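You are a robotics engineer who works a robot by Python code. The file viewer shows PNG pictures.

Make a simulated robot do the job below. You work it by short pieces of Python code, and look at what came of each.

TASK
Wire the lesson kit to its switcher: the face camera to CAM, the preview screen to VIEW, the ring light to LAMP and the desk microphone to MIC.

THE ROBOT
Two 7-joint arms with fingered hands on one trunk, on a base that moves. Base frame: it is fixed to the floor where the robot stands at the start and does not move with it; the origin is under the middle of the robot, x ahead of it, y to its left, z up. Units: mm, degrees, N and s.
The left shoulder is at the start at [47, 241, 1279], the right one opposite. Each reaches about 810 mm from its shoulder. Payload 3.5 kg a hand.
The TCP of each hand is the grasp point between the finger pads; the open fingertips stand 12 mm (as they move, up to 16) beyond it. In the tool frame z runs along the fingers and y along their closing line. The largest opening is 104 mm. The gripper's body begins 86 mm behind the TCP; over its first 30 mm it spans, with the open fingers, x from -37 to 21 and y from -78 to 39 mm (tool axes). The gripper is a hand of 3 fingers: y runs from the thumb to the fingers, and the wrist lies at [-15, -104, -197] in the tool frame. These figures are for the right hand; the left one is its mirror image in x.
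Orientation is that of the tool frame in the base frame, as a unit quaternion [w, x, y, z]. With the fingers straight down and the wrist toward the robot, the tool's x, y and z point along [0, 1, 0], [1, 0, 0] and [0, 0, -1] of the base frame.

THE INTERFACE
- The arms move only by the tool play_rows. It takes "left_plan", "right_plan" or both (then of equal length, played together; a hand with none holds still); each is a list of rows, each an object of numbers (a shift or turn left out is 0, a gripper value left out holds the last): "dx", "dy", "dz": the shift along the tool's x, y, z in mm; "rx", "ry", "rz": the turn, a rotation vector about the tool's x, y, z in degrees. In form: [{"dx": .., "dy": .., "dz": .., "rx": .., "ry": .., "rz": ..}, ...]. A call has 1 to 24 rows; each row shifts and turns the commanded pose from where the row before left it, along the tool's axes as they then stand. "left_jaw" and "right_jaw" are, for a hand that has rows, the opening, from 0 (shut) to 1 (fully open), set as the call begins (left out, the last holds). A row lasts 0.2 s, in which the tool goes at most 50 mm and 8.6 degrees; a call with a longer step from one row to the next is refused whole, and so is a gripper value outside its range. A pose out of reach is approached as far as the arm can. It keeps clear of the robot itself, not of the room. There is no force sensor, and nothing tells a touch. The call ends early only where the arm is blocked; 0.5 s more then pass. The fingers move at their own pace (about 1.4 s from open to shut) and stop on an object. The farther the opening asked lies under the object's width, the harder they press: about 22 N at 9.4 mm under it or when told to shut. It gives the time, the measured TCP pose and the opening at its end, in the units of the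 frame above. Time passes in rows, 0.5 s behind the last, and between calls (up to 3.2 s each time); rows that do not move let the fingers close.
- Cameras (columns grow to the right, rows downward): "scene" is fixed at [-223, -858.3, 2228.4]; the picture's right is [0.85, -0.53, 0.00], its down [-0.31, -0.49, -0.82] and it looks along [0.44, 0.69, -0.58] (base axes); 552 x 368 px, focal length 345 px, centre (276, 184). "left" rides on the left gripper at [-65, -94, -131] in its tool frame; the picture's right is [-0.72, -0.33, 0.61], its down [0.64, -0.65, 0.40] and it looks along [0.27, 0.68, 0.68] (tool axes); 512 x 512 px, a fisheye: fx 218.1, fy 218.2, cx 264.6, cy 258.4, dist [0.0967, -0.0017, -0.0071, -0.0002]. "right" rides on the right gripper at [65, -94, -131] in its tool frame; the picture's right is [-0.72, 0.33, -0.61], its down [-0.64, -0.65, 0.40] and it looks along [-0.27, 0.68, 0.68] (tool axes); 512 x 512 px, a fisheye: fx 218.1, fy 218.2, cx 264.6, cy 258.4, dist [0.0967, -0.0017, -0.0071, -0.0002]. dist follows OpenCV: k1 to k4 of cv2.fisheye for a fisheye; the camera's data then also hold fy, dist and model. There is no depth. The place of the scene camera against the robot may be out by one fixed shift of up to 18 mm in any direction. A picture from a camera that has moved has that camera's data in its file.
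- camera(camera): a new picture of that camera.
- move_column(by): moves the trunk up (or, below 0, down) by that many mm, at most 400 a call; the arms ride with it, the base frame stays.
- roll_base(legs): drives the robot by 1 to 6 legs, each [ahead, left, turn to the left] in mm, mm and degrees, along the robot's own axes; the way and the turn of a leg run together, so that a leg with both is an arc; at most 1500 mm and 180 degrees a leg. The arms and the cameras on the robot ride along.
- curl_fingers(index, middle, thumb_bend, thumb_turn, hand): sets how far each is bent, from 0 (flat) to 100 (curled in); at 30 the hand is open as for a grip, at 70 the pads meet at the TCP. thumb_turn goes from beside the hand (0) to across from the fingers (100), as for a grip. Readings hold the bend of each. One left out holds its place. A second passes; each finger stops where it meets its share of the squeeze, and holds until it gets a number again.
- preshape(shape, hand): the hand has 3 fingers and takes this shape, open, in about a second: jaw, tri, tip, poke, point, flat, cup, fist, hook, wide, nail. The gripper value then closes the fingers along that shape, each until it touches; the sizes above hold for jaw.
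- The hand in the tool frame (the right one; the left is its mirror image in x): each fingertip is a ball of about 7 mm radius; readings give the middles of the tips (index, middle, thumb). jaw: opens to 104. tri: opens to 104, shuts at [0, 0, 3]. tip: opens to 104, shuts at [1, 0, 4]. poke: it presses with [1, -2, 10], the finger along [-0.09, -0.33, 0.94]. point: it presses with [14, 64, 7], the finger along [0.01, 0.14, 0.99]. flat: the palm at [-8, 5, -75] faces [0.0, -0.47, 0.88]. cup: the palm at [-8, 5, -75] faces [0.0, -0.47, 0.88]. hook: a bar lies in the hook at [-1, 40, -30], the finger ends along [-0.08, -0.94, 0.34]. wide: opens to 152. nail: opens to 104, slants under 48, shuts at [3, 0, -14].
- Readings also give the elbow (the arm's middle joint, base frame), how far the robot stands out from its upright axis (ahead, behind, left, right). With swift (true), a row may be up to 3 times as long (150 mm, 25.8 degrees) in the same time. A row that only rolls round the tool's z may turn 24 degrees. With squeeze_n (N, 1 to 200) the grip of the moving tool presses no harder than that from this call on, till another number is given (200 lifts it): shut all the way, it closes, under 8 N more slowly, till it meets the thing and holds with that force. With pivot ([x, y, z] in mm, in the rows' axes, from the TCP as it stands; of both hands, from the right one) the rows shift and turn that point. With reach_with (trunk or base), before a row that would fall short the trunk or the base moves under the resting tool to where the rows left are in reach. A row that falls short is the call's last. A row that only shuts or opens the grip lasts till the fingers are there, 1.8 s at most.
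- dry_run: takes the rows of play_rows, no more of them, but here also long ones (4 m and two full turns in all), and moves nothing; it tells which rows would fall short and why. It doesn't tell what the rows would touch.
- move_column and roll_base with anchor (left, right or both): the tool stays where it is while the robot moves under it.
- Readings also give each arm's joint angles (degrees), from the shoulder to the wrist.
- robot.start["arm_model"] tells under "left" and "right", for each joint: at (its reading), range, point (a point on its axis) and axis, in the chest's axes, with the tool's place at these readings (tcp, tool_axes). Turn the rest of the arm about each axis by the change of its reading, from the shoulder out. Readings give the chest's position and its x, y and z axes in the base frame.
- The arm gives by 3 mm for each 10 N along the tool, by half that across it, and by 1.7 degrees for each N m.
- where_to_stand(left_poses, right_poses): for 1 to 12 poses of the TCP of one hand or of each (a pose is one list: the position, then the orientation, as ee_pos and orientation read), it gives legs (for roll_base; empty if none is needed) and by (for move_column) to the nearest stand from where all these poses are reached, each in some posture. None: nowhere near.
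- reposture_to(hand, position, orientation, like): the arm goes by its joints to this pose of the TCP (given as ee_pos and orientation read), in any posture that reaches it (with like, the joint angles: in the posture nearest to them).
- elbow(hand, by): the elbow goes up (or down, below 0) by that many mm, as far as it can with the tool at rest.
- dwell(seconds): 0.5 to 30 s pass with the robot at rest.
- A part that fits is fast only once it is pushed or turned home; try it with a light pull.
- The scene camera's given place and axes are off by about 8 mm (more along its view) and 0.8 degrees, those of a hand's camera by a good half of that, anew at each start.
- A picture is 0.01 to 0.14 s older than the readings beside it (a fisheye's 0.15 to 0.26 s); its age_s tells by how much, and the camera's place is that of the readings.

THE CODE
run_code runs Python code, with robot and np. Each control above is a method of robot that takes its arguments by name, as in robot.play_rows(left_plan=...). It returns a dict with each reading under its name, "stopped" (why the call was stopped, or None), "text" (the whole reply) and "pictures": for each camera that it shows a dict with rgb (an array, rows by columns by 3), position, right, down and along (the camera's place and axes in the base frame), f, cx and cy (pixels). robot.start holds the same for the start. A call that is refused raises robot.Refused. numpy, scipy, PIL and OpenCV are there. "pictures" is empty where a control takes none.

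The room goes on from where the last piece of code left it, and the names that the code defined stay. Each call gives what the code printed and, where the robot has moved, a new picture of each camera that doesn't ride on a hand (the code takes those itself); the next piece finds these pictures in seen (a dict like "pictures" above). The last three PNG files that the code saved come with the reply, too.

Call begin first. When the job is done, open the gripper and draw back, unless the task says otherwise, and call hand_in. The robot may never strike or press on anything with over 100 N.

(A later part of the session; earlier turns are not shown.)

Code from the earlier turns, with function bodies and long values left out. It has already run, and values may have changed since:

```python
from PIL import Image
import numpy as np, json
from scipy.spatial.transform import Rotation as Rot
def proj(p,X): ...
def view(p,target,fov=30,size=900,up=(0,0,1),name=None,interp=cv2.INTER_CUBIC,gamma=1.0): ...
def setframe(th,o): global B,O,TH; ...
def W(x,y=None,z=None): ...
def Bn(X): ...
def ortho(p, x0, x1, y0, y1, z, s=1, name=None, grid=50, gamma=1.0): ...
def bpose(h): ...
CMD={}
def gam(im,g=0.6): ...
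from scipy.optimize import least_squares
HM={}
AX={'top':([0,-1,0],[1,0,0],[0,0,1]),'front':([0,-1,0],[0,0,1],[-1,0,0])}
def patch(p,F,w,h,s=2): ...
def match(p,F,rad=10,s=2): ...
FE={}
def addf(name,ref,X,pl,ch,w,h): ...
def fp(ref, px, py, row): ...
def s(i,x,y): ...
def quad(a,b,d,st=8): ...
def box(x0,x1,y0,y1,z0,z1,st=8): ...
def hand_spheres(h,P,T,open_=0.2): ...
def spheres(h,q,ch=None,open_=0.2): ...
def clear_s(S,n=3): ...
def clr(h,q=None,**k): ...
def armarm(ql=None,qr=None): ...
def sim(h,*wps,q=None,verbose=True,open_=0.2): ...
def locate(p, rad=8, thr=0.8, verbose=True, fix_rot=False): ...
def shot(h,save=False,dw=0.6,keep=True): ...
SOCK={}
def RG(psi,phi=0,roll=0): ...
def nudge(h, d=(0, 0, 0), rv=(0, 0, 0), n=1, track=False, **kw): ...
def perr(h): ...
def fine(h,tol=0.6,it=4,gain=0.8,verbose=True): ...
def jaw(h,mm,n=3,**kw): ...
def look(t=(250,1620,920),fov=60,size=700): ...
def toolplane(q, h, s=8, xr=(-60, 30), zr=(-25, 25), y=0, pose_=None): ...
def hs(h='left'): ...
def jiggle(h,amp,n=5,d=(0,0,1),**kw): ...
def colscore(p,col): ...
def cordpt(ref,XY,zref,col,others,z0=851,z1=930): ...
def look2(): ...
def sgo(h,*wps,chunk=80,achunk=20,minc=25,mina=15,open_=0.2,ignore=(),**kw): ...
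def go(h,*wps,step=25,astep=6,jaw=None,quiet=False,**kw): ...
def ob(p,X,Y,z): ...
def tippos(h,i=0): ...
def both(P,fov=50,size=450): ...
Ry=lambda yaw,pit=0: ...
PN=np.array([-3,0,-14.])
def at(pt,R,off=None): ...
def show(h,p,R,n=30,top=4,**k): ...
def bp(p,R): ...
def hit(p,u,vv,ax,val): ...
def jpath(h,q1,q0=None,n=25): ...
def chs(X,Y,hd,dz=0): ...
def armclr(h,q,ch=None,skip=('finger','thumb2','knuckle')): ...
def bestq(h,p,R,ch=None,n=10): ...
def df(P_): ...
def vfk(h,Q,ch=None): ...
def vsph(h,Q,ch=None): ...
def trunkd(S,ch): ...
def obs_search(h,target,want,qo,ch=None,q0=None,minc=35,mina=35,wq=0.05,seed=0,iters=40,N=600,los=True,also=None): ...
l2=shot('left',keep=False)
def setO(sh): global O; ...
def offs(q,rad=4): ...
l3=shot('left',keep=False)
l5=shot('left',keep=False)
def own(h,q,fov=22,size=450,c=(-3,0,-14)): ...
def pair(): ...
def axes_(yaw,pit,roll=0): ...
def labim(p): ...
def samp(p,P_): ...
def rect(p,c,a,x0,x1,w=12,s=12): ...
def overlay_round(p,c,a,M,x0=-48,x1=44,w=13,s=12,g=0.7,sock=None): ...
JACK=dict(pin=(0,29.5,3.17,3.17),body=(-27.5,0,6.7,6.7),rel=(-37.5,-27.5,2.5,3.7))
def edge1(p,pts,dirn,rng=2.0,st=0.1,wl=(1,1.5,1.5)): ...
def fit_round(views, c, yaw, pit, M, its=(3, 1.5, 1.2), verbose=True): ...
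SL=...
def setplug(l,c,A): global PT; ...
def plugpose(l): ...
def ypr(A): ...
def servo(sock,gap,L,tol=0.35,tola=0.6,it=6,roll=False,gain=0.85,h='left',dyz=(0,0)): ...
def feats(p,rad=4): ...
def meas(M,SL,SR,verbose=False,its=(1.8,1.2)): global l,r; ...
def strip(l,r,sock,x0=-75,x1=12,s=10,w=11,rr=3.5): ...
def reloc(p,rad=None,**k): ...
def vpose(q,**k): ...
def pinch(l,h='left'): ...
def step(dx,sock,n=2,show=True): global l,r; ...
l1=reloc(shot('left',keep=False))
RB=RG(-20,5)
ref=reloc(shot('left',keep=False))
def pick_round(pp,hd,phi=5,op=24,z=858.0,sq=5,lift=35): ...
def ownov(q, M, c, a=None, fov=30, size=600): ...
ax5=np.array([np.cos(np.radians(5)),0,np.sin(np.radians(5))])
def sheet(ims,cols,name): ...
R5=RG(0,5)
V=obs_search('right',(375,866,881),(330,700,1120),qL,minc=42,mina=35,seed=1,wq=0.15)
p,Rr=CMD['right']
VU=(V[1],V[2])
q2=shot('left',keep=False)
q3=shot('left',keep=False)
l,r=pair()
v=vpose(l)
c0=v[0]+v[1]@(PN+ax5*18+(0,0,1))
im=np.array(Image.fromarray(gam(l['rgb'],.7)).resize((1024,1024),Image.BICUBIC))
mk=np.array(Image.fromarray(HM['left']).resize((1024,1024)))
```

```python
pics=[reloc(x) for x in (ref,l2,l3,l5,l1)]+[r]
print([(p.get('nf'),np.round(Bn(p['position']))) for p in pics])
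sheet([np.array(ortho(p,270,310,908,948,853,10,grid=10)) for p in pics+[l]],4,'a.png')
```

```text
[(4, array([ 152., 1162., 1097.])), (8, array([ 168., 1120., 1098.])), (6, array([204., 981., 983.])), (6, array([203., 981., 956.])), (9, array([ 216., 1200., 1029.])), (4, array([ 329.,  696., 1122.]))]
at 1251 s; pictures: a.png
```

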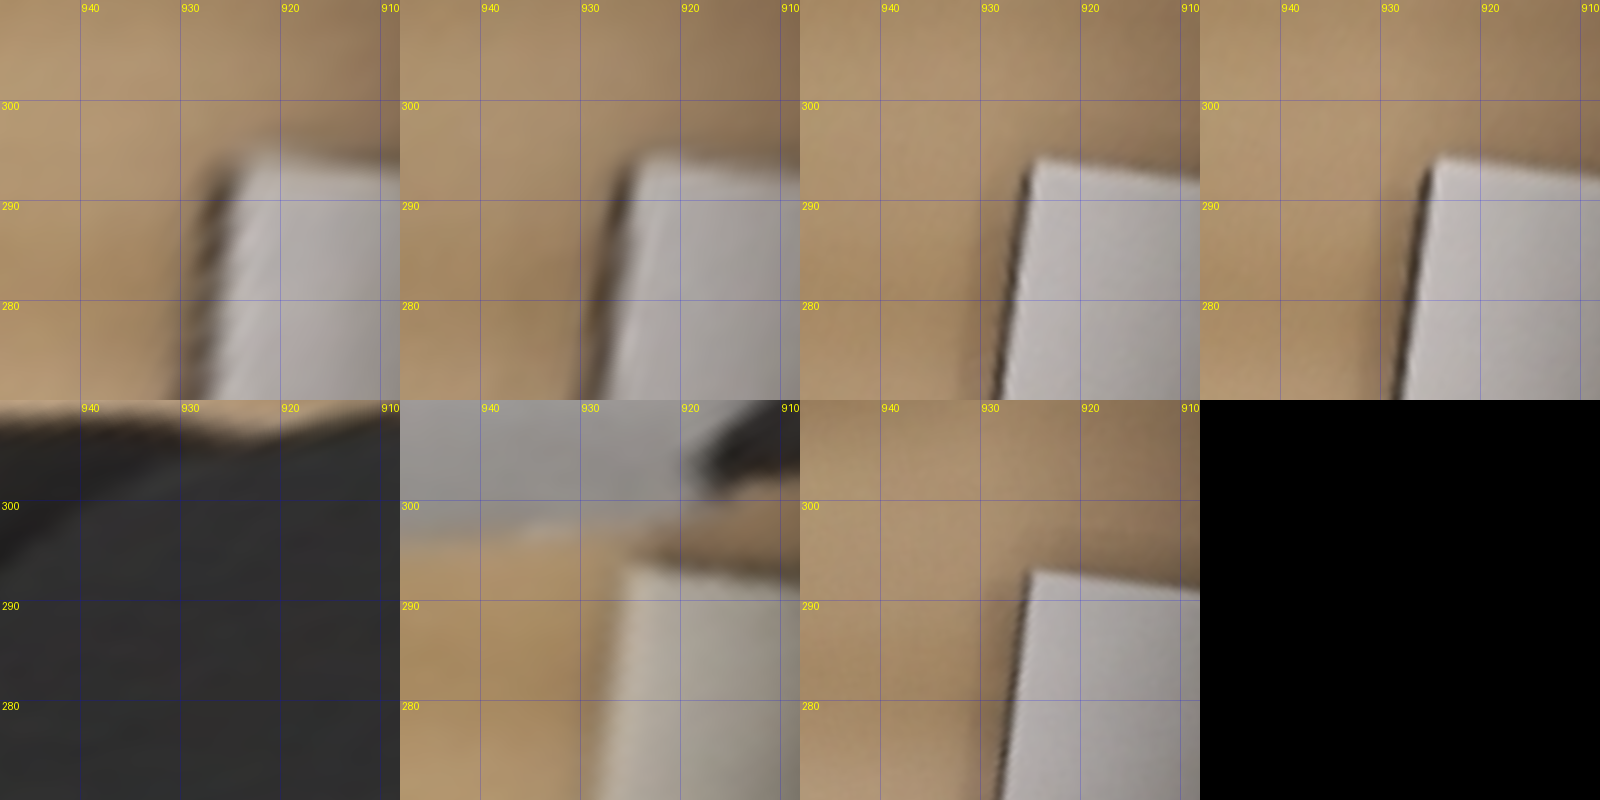

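```python
def newf(name,ref,X,pl,ch,w,h):
    addf(name,ref,X,pl,ch,w,h); F=FE[name]; F['T']=patch(ref,F,w,h)[0]
newf('corner',pics[2],(293.9,924.7,853.5),'top','gray',20,20)
def fitpose(p,ob,x0):
    P=np.array([W(FE[n]['X']) for n,_ in ob]);U=np.array([u for _,u in ob])
    def mk(x):
        o={k:p[k] for k in['f','fy','cx','cy','dist','model']}; D=Rot.from_rotvec(B@np.radians(x[3:])).as_matrix(); o['position']=p['position']+B@x[:3]
        for k in['right','down','along']: o[k]=D@p[k]
        return o
    s=least_squares(lambda x:np.r_[((proj(mk(x),P)-U)/0.15).ravel(),x[:3]/3,x[3:]/0.17],x0,loss='soft_l1',f_scale=2); return s.x,mk(s.x)
def reloc(p,rad=None,**k):
    if 'shift' in p: return p
    q=dict(p); x=np.zeros(6)
    for rad,thr in ((7,0.84),(3,0.78)):
        ob=[(n,match(q,F,rad)) for n,F in FE.items()]; ob=[(n,m[0]) for n,m in ob if m and m[1]>thr]
        if len(ob)<(1 if rad>5 else 2): 
            if rad>5: continue
            return p
        x,o=fitpose(p,ob,x); q.update(o)
    q['shift']=x; q['nf']=len(ob); return q
l,r=pair(); feats(l); feats(r); print(clr('left'),armarm())
v=vpose(l); c0=v[0]+v[1]@(PN+ax5*18+(0,0,1)); 
sheet([overlay_round(p,c0,np.array([1.,0,0]),JACK,sock=(SOCK['MICRO'],3.5),s=16,w=11) for p in (l,r)],1,'a.png'); print(c0,SOCK['MICRO'])
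```

```text
tMIC [0.01, 0.01] 0.91;   corner [-0.0, -0.01] 0.98;[ 0.8  0.   0.7  0.  -0.  -0.1]
   b1 [-0.14, -0.06] 0.95;   b2 [-0.07, -0.06] 0.97;   b3 [0.19, 0.13] 0.96;   b4 [-0.1, 0.0] 0.98;   corner [0.11, -0.03] 0.79;[ 2.1 -3.5 -0.3  0.1 -0.3  0.2]
[(26, 'table', 'finger'), (35, 'boxes', 'finger'), (42, 'card', 'cam')] (52, 'wrist', 'finger')
[351.5 866.1 882.2] [391.  865.6 880.8]
at 1251 s; pictures: scene, a.png
```

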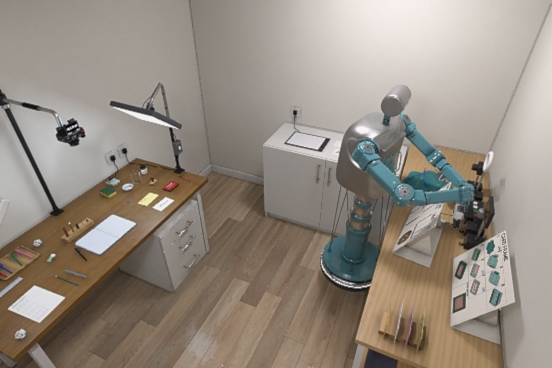

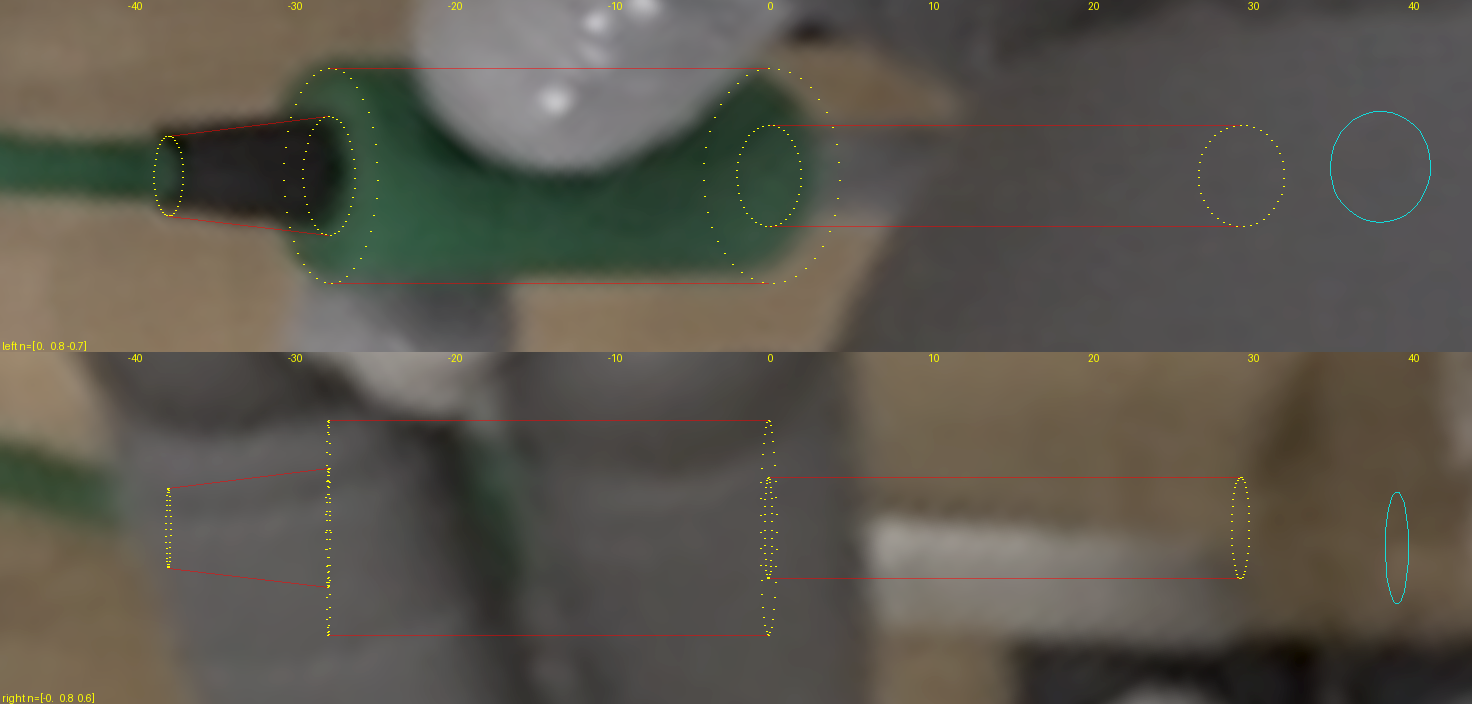

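```python
FE['corner']['hands']=('left',)
_match=match
def match(p,F,rad=10,s=2):
    if 'hands' in F and p['hand'] not in F['hands']: return None
    return _match(p,F,rad,s)
S_=SOCK['MICRO']
l,r=pair(); SR=[('pin',s,x,x+6) for s in (1,-1) for x in (8,14,20)]
c1,y1,p1=fit_round([(l,SL),(r,SR)],c0+(0,-1.3,-1.8),-2,-1.5,JACK,its=(1.8,1.4,1.2)); setplug(l,c1,axes_(y1,p1)); print(PT[0])
ims=[overlay_round(p,c1,axes_(y1,p1)[:,0],JACK,sock=(S_,3.5),s=16,w=10) for p in (l,r)]
def correct(c,A,sock,L,gap,gain=1,rot=True,roll=False):
    tip=c+A[:,0]*L; e=np.array(sock)+(-gap,0,0)-tip; P=vpose(l)[0]
    rv=(np.degrees(Rot.from_matrix(A.T).as_rotvec()) if roll else np.degrees(np.cross(A[:,0],[1,0,0])))*(1 if rot else 0)
    D=Rot.from_rotvec(np.radians(rv)).as_matrix(); d=e-(D@(tip-P)-(tip-P))
    nudge('left',d*gain,rv*gain,n=max(1,int(np.linalg.norm(d)/4)+1),track=True)
correct(c1,axes_(y1,p1),S_,29.5,7)
c,A=meas(JACK,SL,SR,True)
ims+=[overlay_round(p,c,A[:,0],JACK,sock=(S_,3.5),s=16,w=10) for p in (l,r)]; sheet(ims,1,'a.png')
```

```text
lbody-1@-16:-0.04 lbody-1@-11:-0.08 lbody-1@-6:-0.00 lbody-1@-26:-0.24 lbody+1@-27:0.13 lrel+1@-34:0.19 lrel-1@-36:-0.07 lpin-1@3:0.30 lpin+1@3:-0.08 rpin+1@8:0.11 rpin+1@14:0.12 rpin+1@20:0.27 rpin-1@8:-0.12 rpin-1@14:-0.17 rpin-1@20:-0.09
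shoulder [351.5, 864.87, 880.41] yaw -3.27 pit -3.58 tip [380.89, 863.19, 878.57] sd [1.5, 0.21, 0.25, 0.65, 0.75]
[14.8  1.2 -9.6]
lbody-1@-16:0.00 lbody-1@-11:-0.02 lbody-1@-6:0.09 lbody-1@-26:-0.00 lbody+1@-27:0.11 lrel+1@-34:0.04 lrel-1@-36:-0.15 lpin-1@3:-0.27 lpin+1@3:0.22 rpin+1@8:0.11 rpin+1@14:-0.03 rpin+1@20:-0.04 rpin-1@8:-0.04 rpin-1@14:-0.09 rpin-1@20:0.20
shoulder [354.8, 866.32, 880.35] yaw 2.19 pit 1.40 tip [384.27, 867.45, 881.06] sd [1.5, 0.18, 0.21, 0.58, 0.67]
at 1253 s; pictures: scene, a.png
```

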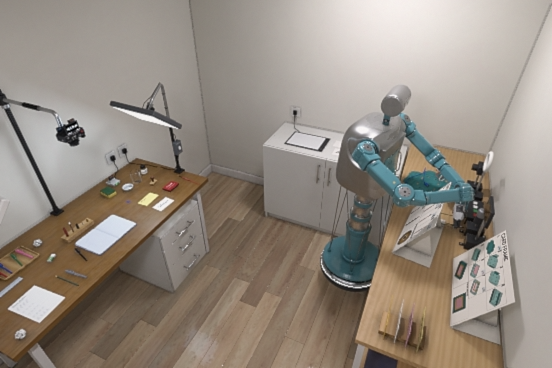

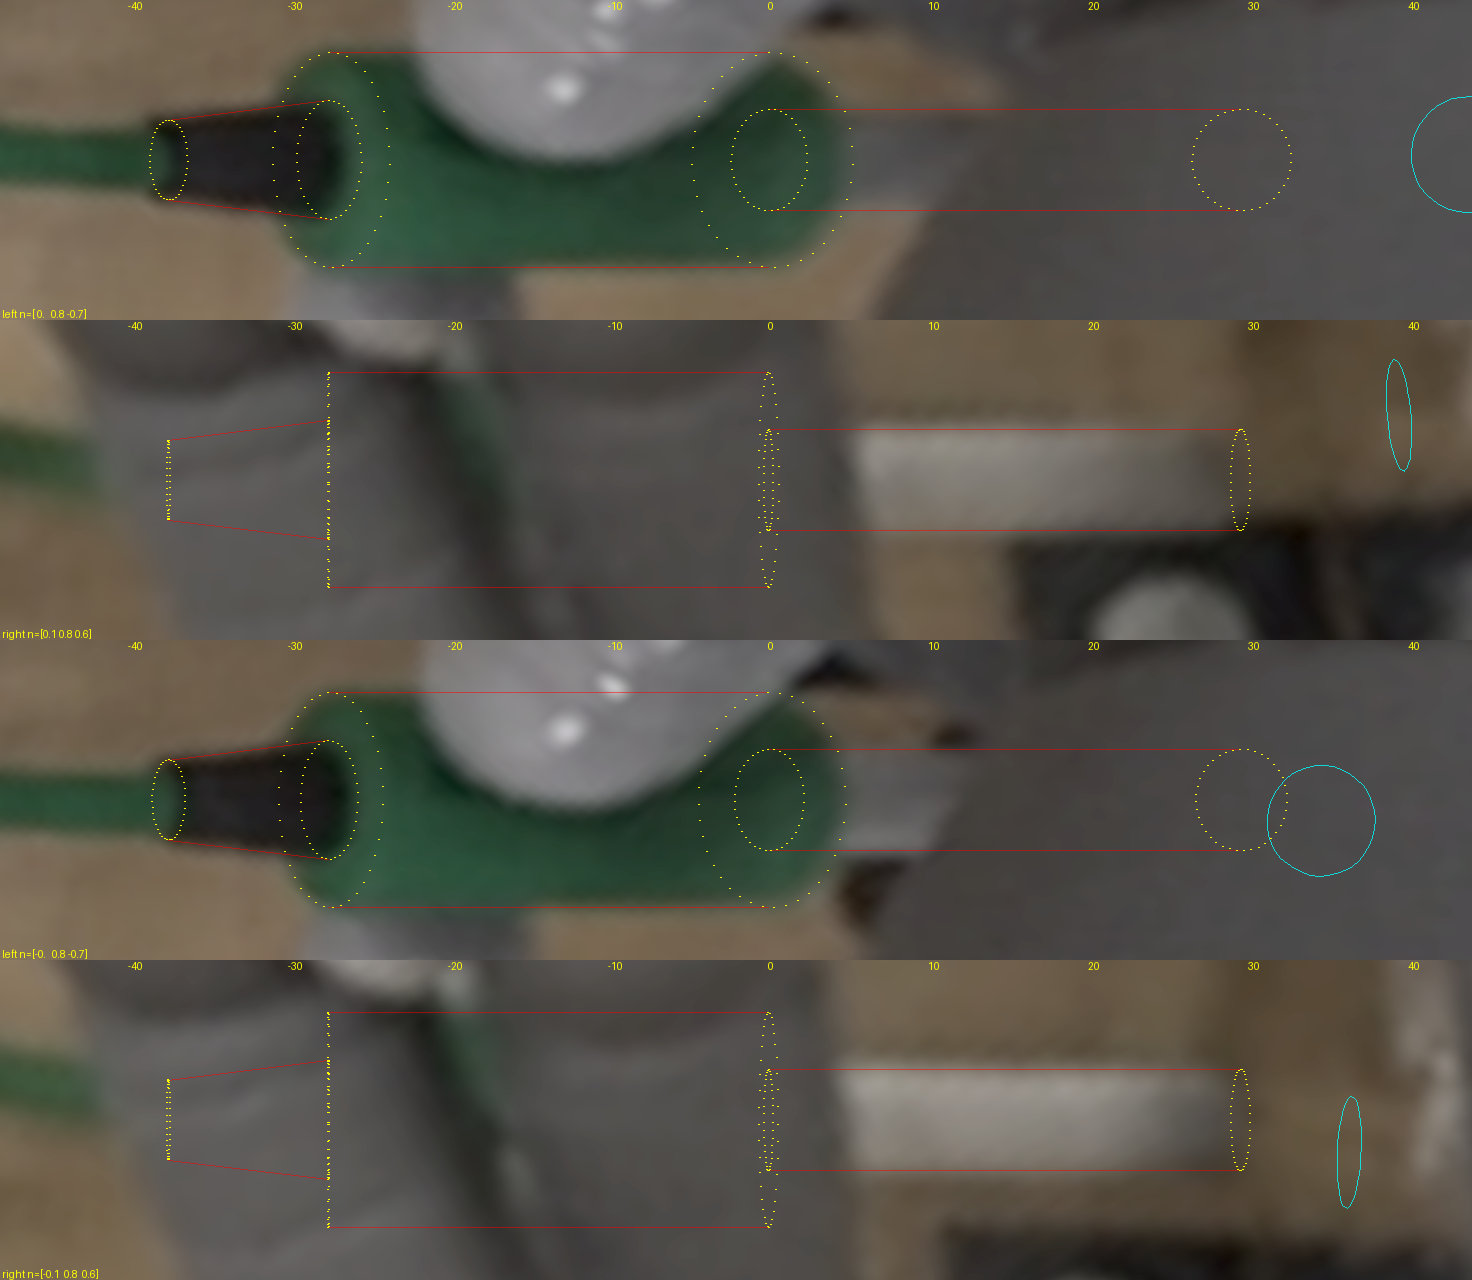

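```python
Ah=axes_(1.2,0.8); tip=c+A[:,0]*22; c_=tip-Ah[:,0]*22; setplug(l,c_,Ah)
correct(c_,Ah,S_,29.5,4,gain=0.9)
c,A=meas(JACK,SL,SR,True)
ims=[overlay_round(p,c,A[:,0],JACK,sock=(S_,3.5),s=12,w=10) for p in (l,r)]
sheet(ims,1,'a.png'); sheet([np.array(ortho(r,360,400,y-20,y+20,853.5,14,grid=10,gamma=.7)) for y in (865.6,1031.3)],2,'b.png')
```

```text
lbody-1@-16:0.03 lbody-1@-11:0.00 lbody-1@-6:0.16 lbody-1@-26:-0.14 lbody+1@-27:0.17 lrel+1@-34:0.04 lrel-1@-36:-0.13 lpin-1@3:-0.27 lpin+1@3:0.17 rpin+1@8:0.06 rpin+1@14:-0.01 rpin+1@20:-0.08 rpin-1@8:-0.03 rpin-1@14:-0.07 rpin-1@20:0.56
shoulder [357.49, 864.84, 881.45] yaw 1.40 pit 1.34 tip [386.98, 865.56, 882.14] sd [1.5, 0.19, 0.22, 0.63, 0.72]
at 1254 s; pictures: scene, a.png, b.png
```

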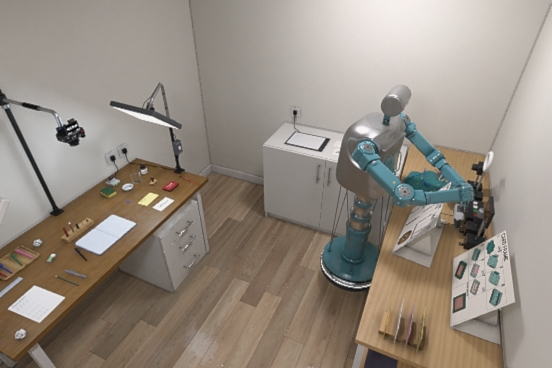

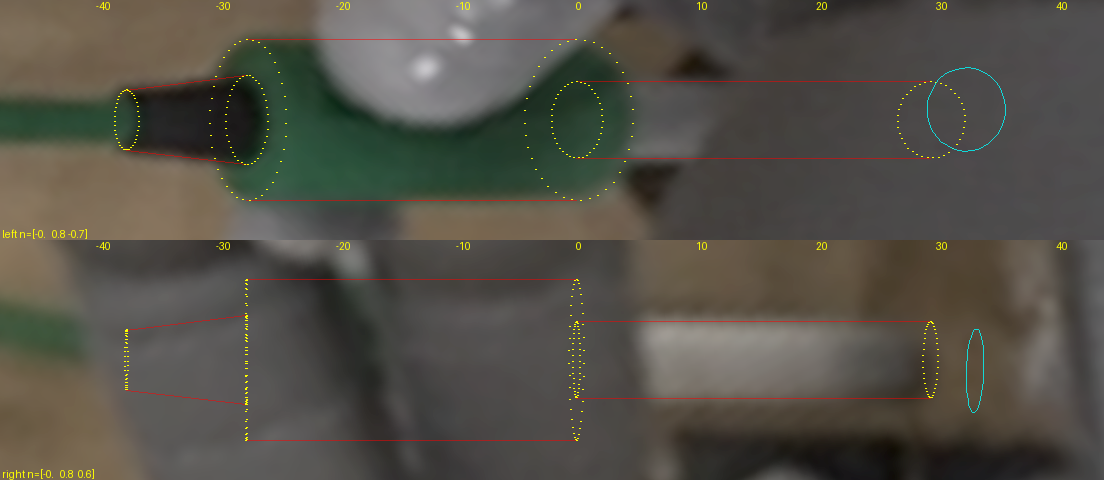

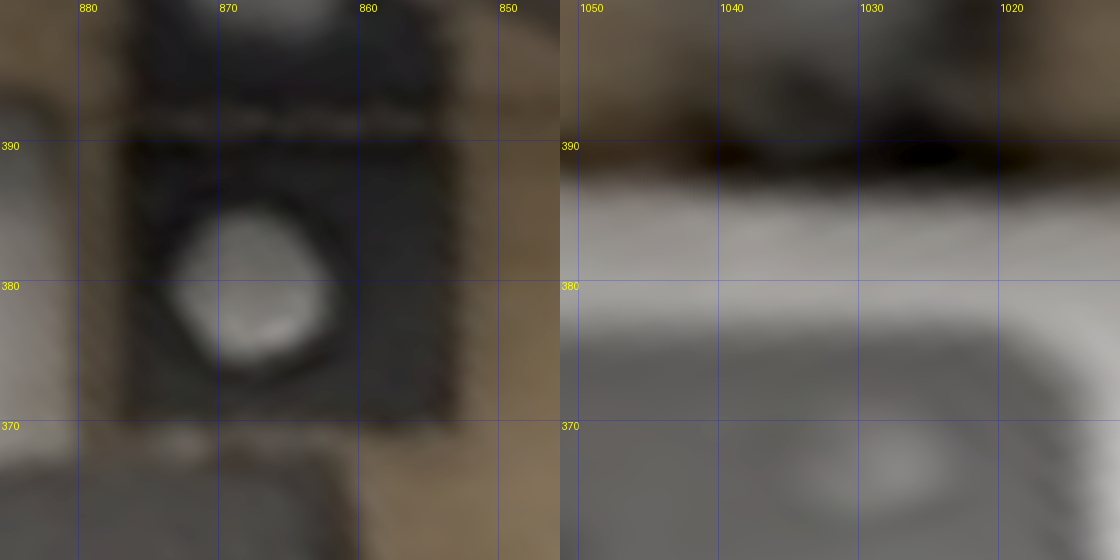

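```python
nudge('left',(1,0.2,-1.0),track=True); c,A=meas(JACK,SL,[('pin',s,x,x+6) for s in (1,-1) for x in (7,13,18)],False)
e=S_-(c+A[:,0]*24); print(e)
ims=strip(l,r,S_)
if np.abs(e[1:]).max()<0.9:
    for k in range(3): step(3,S_)
sheet(ims,2,'a.png')
```

```text
shoulder [357.81, 865.38, 880.62] yaw 1.33 pit 1.35 tip [387.3, 866.07, 881.31] sd [1.5, 0.19, 0.22, 0.66, 0.76]
[ 9.2 -0.4 -0.4]
pinch [-50.2   1.3   1.3] lag [-0.7  0.5  1.9] 8.8
pinch [-45.9   1.    0.3] lag [0.6 0.2 0.8] 8.8
pinch [-43.    1.2   0.8] lag [0.5 0.4 1.4] 8.8
at 1259 s; pictures: scene, a.png
```

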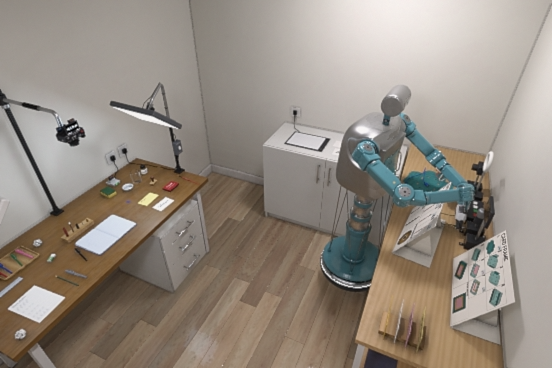

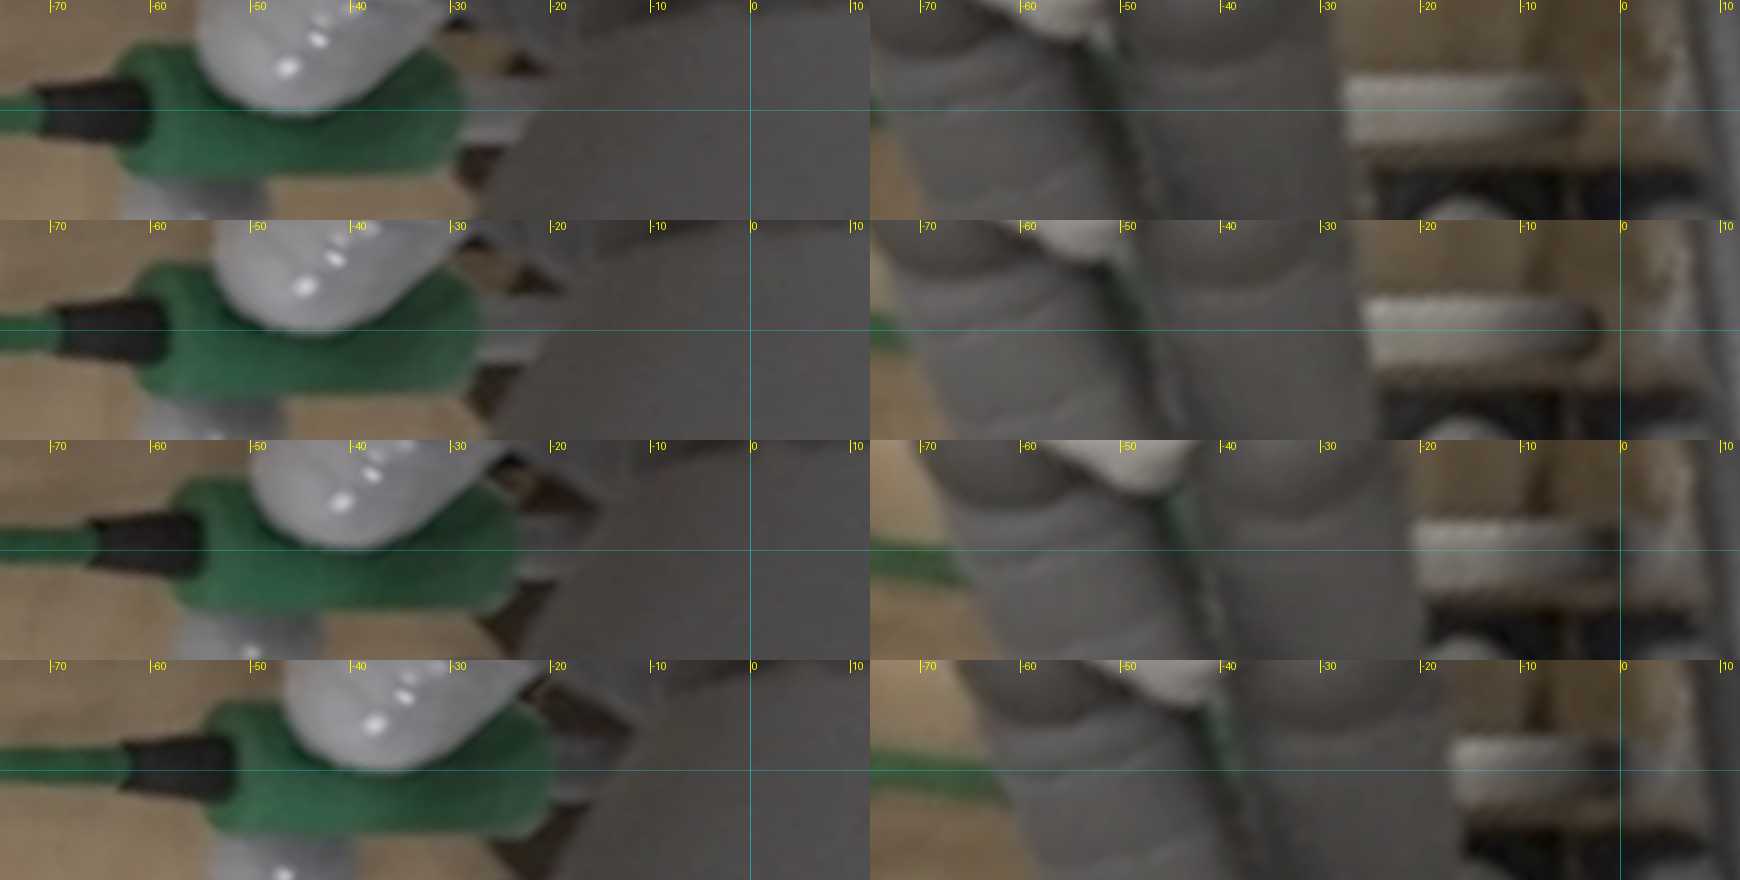

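```python
ims=[]
for k in range(4): step(3.5,S_,show=k>=2)
jaw('left',22,5); l,r=pair(); ims+=strip(l,r,S_); print(pinch(l)-S_)
sheet(ims,2,'a.png')
```

```text
pinch [-39.1   0.8   1.7] lag [0.9 0.  2.3] 8.8
pinch [-36.8   0.6   0.6] lag [-0.3 -0.2  1.2] 9.0
pinch [-34.6  -0.3   0.6] lag [-1.6 -1.1  1.2] 9.0
pinch [-30.8  -0.3   2.1] lag [-1.3 -1.2  2.7] 8.2
[-29.   -0.2   1.7]
at 1267 s; pictures: scene, a.png
```

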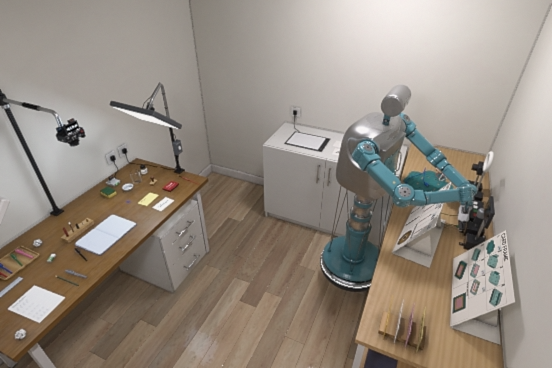

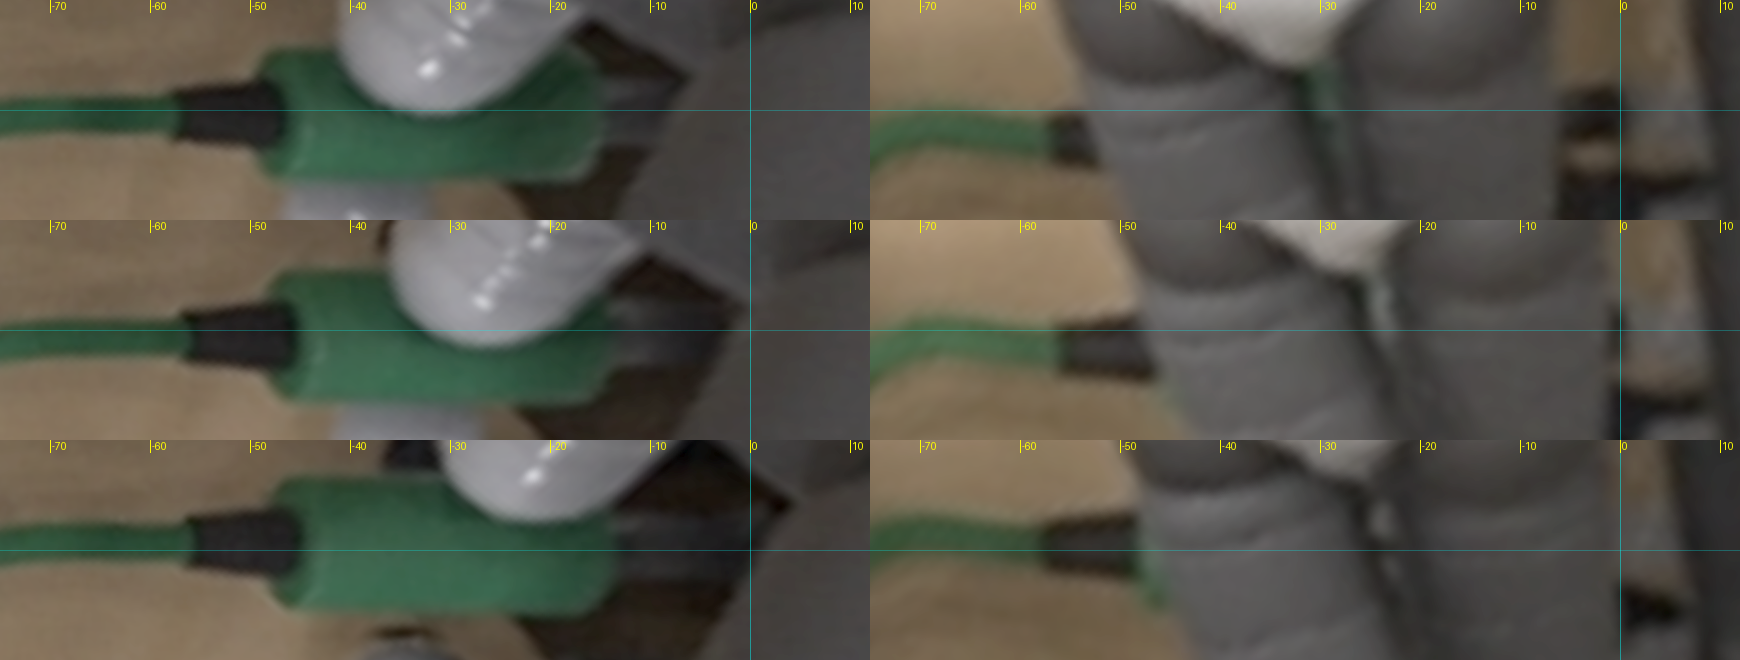

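```python
def goto_pinch(t,tol=0.6,it=4):
    global l,r
    for i in range(it):
        e=np.array(t)-pinch(l)
        if np.abs(e).max()<tol: break
        nudge('left',e*(1 if np.linalg.norm(e)>3 else 0.8),n=max(1,int(np.linalg.norm(e)/5)+1),track=True); l=reloc(shot('left',keep=False,dw=0.5))
    print('pinch err',np.round(pinch(l)-t,2),l.get('nf'))
goto_pinch(S_+(-53,0,-0.2)); jaw('left',0,8,squeeze_n=8); ims=[]
step(0.01,S_)
for k in range(9):
    lag=step(3,S_,show=k%2==0)
    if lag<-6 or pinch(l)[0]-S_[0]>-32: break
sheet(ims,2,'a.png')
```

```text
pinch err [ 0.6 -0.6  0.2] 2
pinch [-52.5  -0.4  -0. ] lag [ 1.3 -0.2  1.6] 2.6
pinch [-51.8  -1.2   0.6] lag [-1.  -1.1  2.3] 1.5
pinch [-48.7  -1.    0.6] lag [-0.8 -0.9  2.3] 1.2
pinch [-45.3  -0.8   0.9] lag [-0.4 -0.6  2.6] 1.5
pinch [-44.5  -1.    0.4] lag [-2.7 -0.8  2. ] 1.7
pinch [-43.   -1.3   0.7] lag [-4.2 -1.1  2.3] 1.8
Traceback (most recent call last):
  File "code179", line 12, in <module>
    lag=step(3,S_,show=k%2==0)
  File "code158", line 5, in step
    nudge('left',(dx,0,0),n=n,track=True); l,r=pair(); v=vpose(l); print('pinch',np.round(pinch(l)-sock,2),'lag',np.round(v[0]-CMD['left'][0],2),last['left_width'])
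                                                                                          ~~~~~^^^
  File "code154", line 3, in pinch
    v=vpose(l); t=np.array(last[h+'_fingertips']); return v[0]+v[1]@np.array([-3.6,-1.2,-14.2])
                                                          ~^^^
TypeError: 'NoneType' object is not subscriptable
at 1282 s; pictures: scene
```

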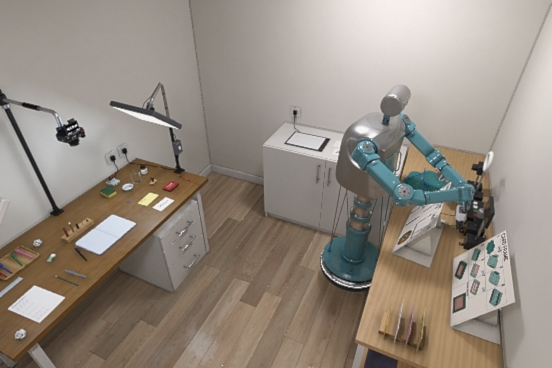

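```python
LS={'left':np.array([0.8,0,0.5,0,0,0]),'right':np.array([2,-3.5,1.5,0,0,0])}
def reloc(p,rad=None,**k):
    if 'shift' in p: return p
    q=dict(p); x=np.zeros(6); ob=[]
    for rad,thr in ((7,0.84),(3,0.78)):
        o_=[(n,match(q,F,rad)) for n,F in FE.items()]; o_=[(n,m[0]) for n,m in o_ if m and m[1]>thr]
        if o_: ob=o_; x,o=fitpose(p,ob,x); q.update(o)
    q['shift']=x; q['nf']=len(ob); return q
l,r=pair(); feats(l); v=vpose(l); print(pinch(l)-S_,v[0]-CMD['left'][0],bpose('left')[0]-CMD['left'][0])
ims+=strip(l,r,S_); sheet(ims,2,'a.png')
```

```text
corner [0.0, 0.01] 0.97;[ 0.7 -1.5  0.4 -0.  -0.  -0. ]
[-42.3  -1.9   0.2] [-6.6 -1.8  1.9] [-7.  -1.9  0.7]
at 1282 s; pictures: scene, a.png
```

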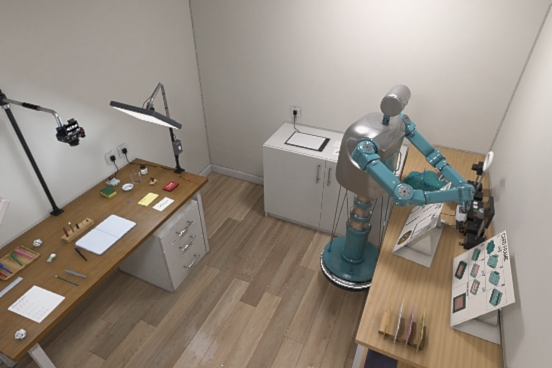

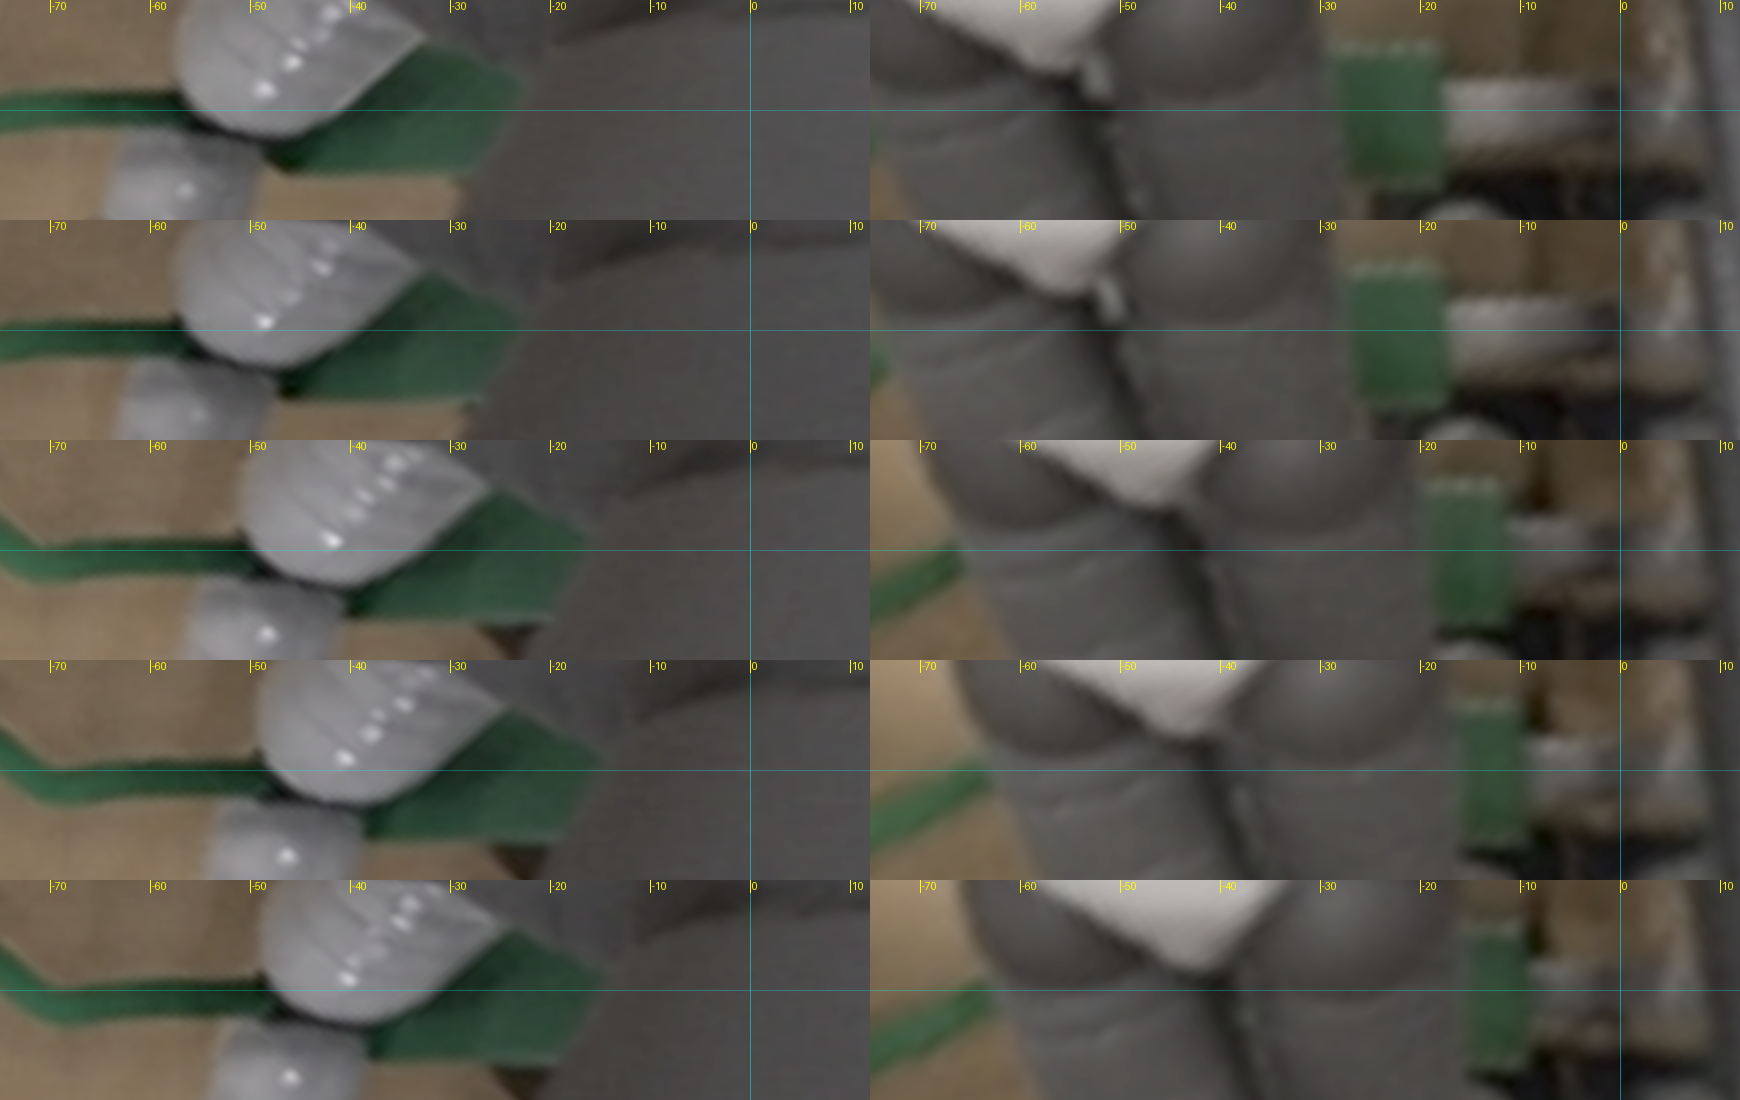

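```python
ims=[]; nudge('left',(0,1.6,-0.6),track=True); lag=step(0.01,S_)
for k in range(9):
    if lag<-8.5: break
    lag=step(1.5,S_,show=k%2==0)
    if pinch(l)[0]-S_[0]>-33 and lag<-5.5: break
ims+=strip(l,r,S_); sheet(ims,2,'a.png')
```

```text
pinch [-39.5  -0.8  -0.2] lag [-3.7 -2.3  2.1] 2.0
pinch [-38.4  -0.7   0.2] lag [-4.2 -2.2  2.5] 2.0
pinch [-37.1  -0.6   0.2] lag [-4.4 -2.   2.4] 2.0
pinch [-35.6  -0.8   0.2] lag [-4.3 -2.3  2.5] 2.0
pinch [-33.4  -0.4   0.3] lag [-3.6 -1.8  2.5] 1.9
pinch [-32.4  -0.1  -0.1] lag [-4.2 -1.5  2.1] 1.9
pinch [-32.3  -0.3  -0.3] lag [-5.5 -1.8  2. ] 1.9
at 1291 s; pictures: scene, a.png
```

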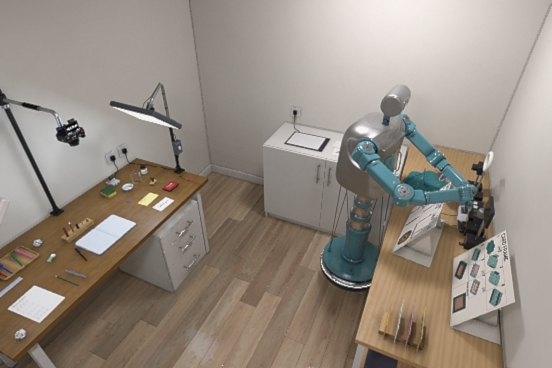

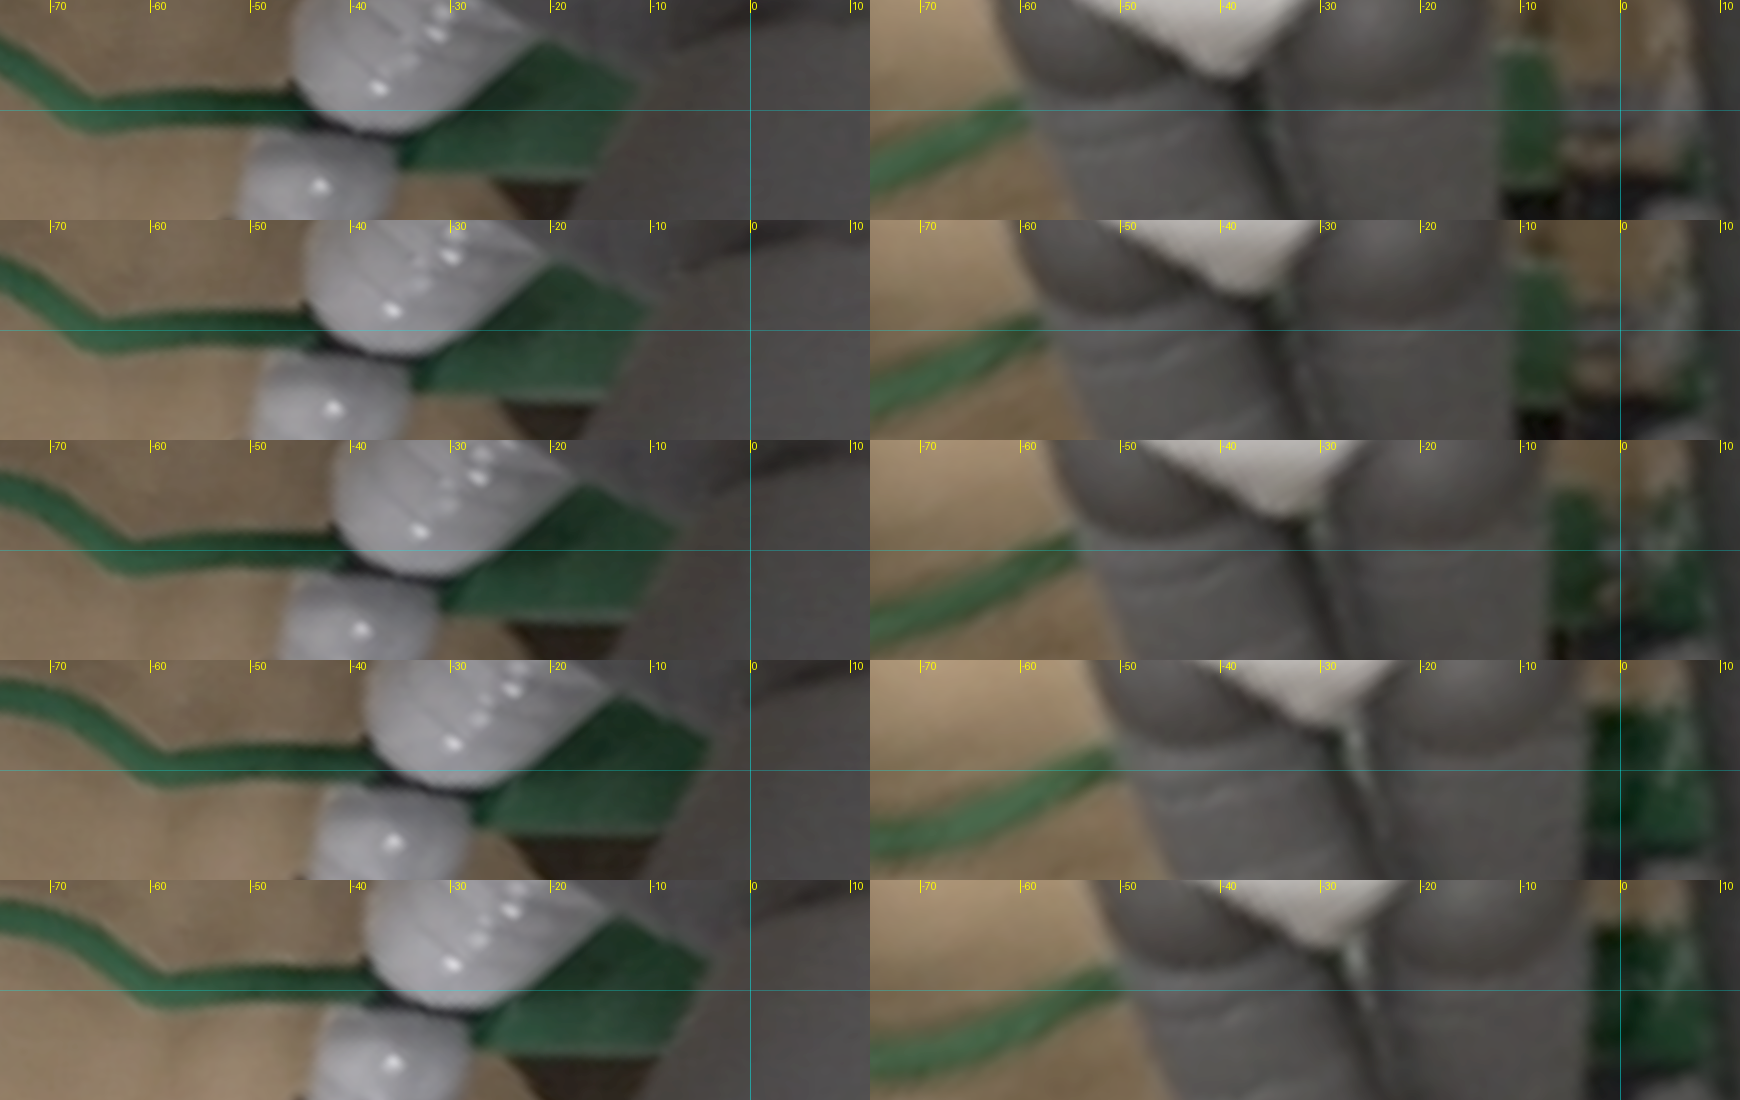

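```python
ims=[]; step(1.5,S_,show=False); nudge('left',(-5,-1.5,0),n=2,track=True); step(-2.5,S_); step(-1,S_)
jaw('left',22,4); step(-8,S_,n=3)
p,Rr=CMD['left']; go('left',(p+(0,0,28),Rr),step=8); l,r=pair(); ims+=strip(l,r,S_)
sheet(ims,2,'a.png')
```

```text
pinch [-32.2  -0.5  -0.3] lag [-7.  -2.   1.9] 2.2
pinch [-32.6  -0.6  -0.1] lag [ 0.2 -0.5  2.2] 2.0
pinch [-33.2  -0.5   0.7] lag [ 0.6 -0.4  2.9] 1.5
pinch [-40.2  -0.9   0.7] lag [ 1.6 -0.8  3. ] 23.6
left at [354.6 863.2 893.9] err [-0.2 -1.3  0.9] [ 0.  -0.2 -0.1] w 23.6
at 1300 s; pictures: scene, a.png
```

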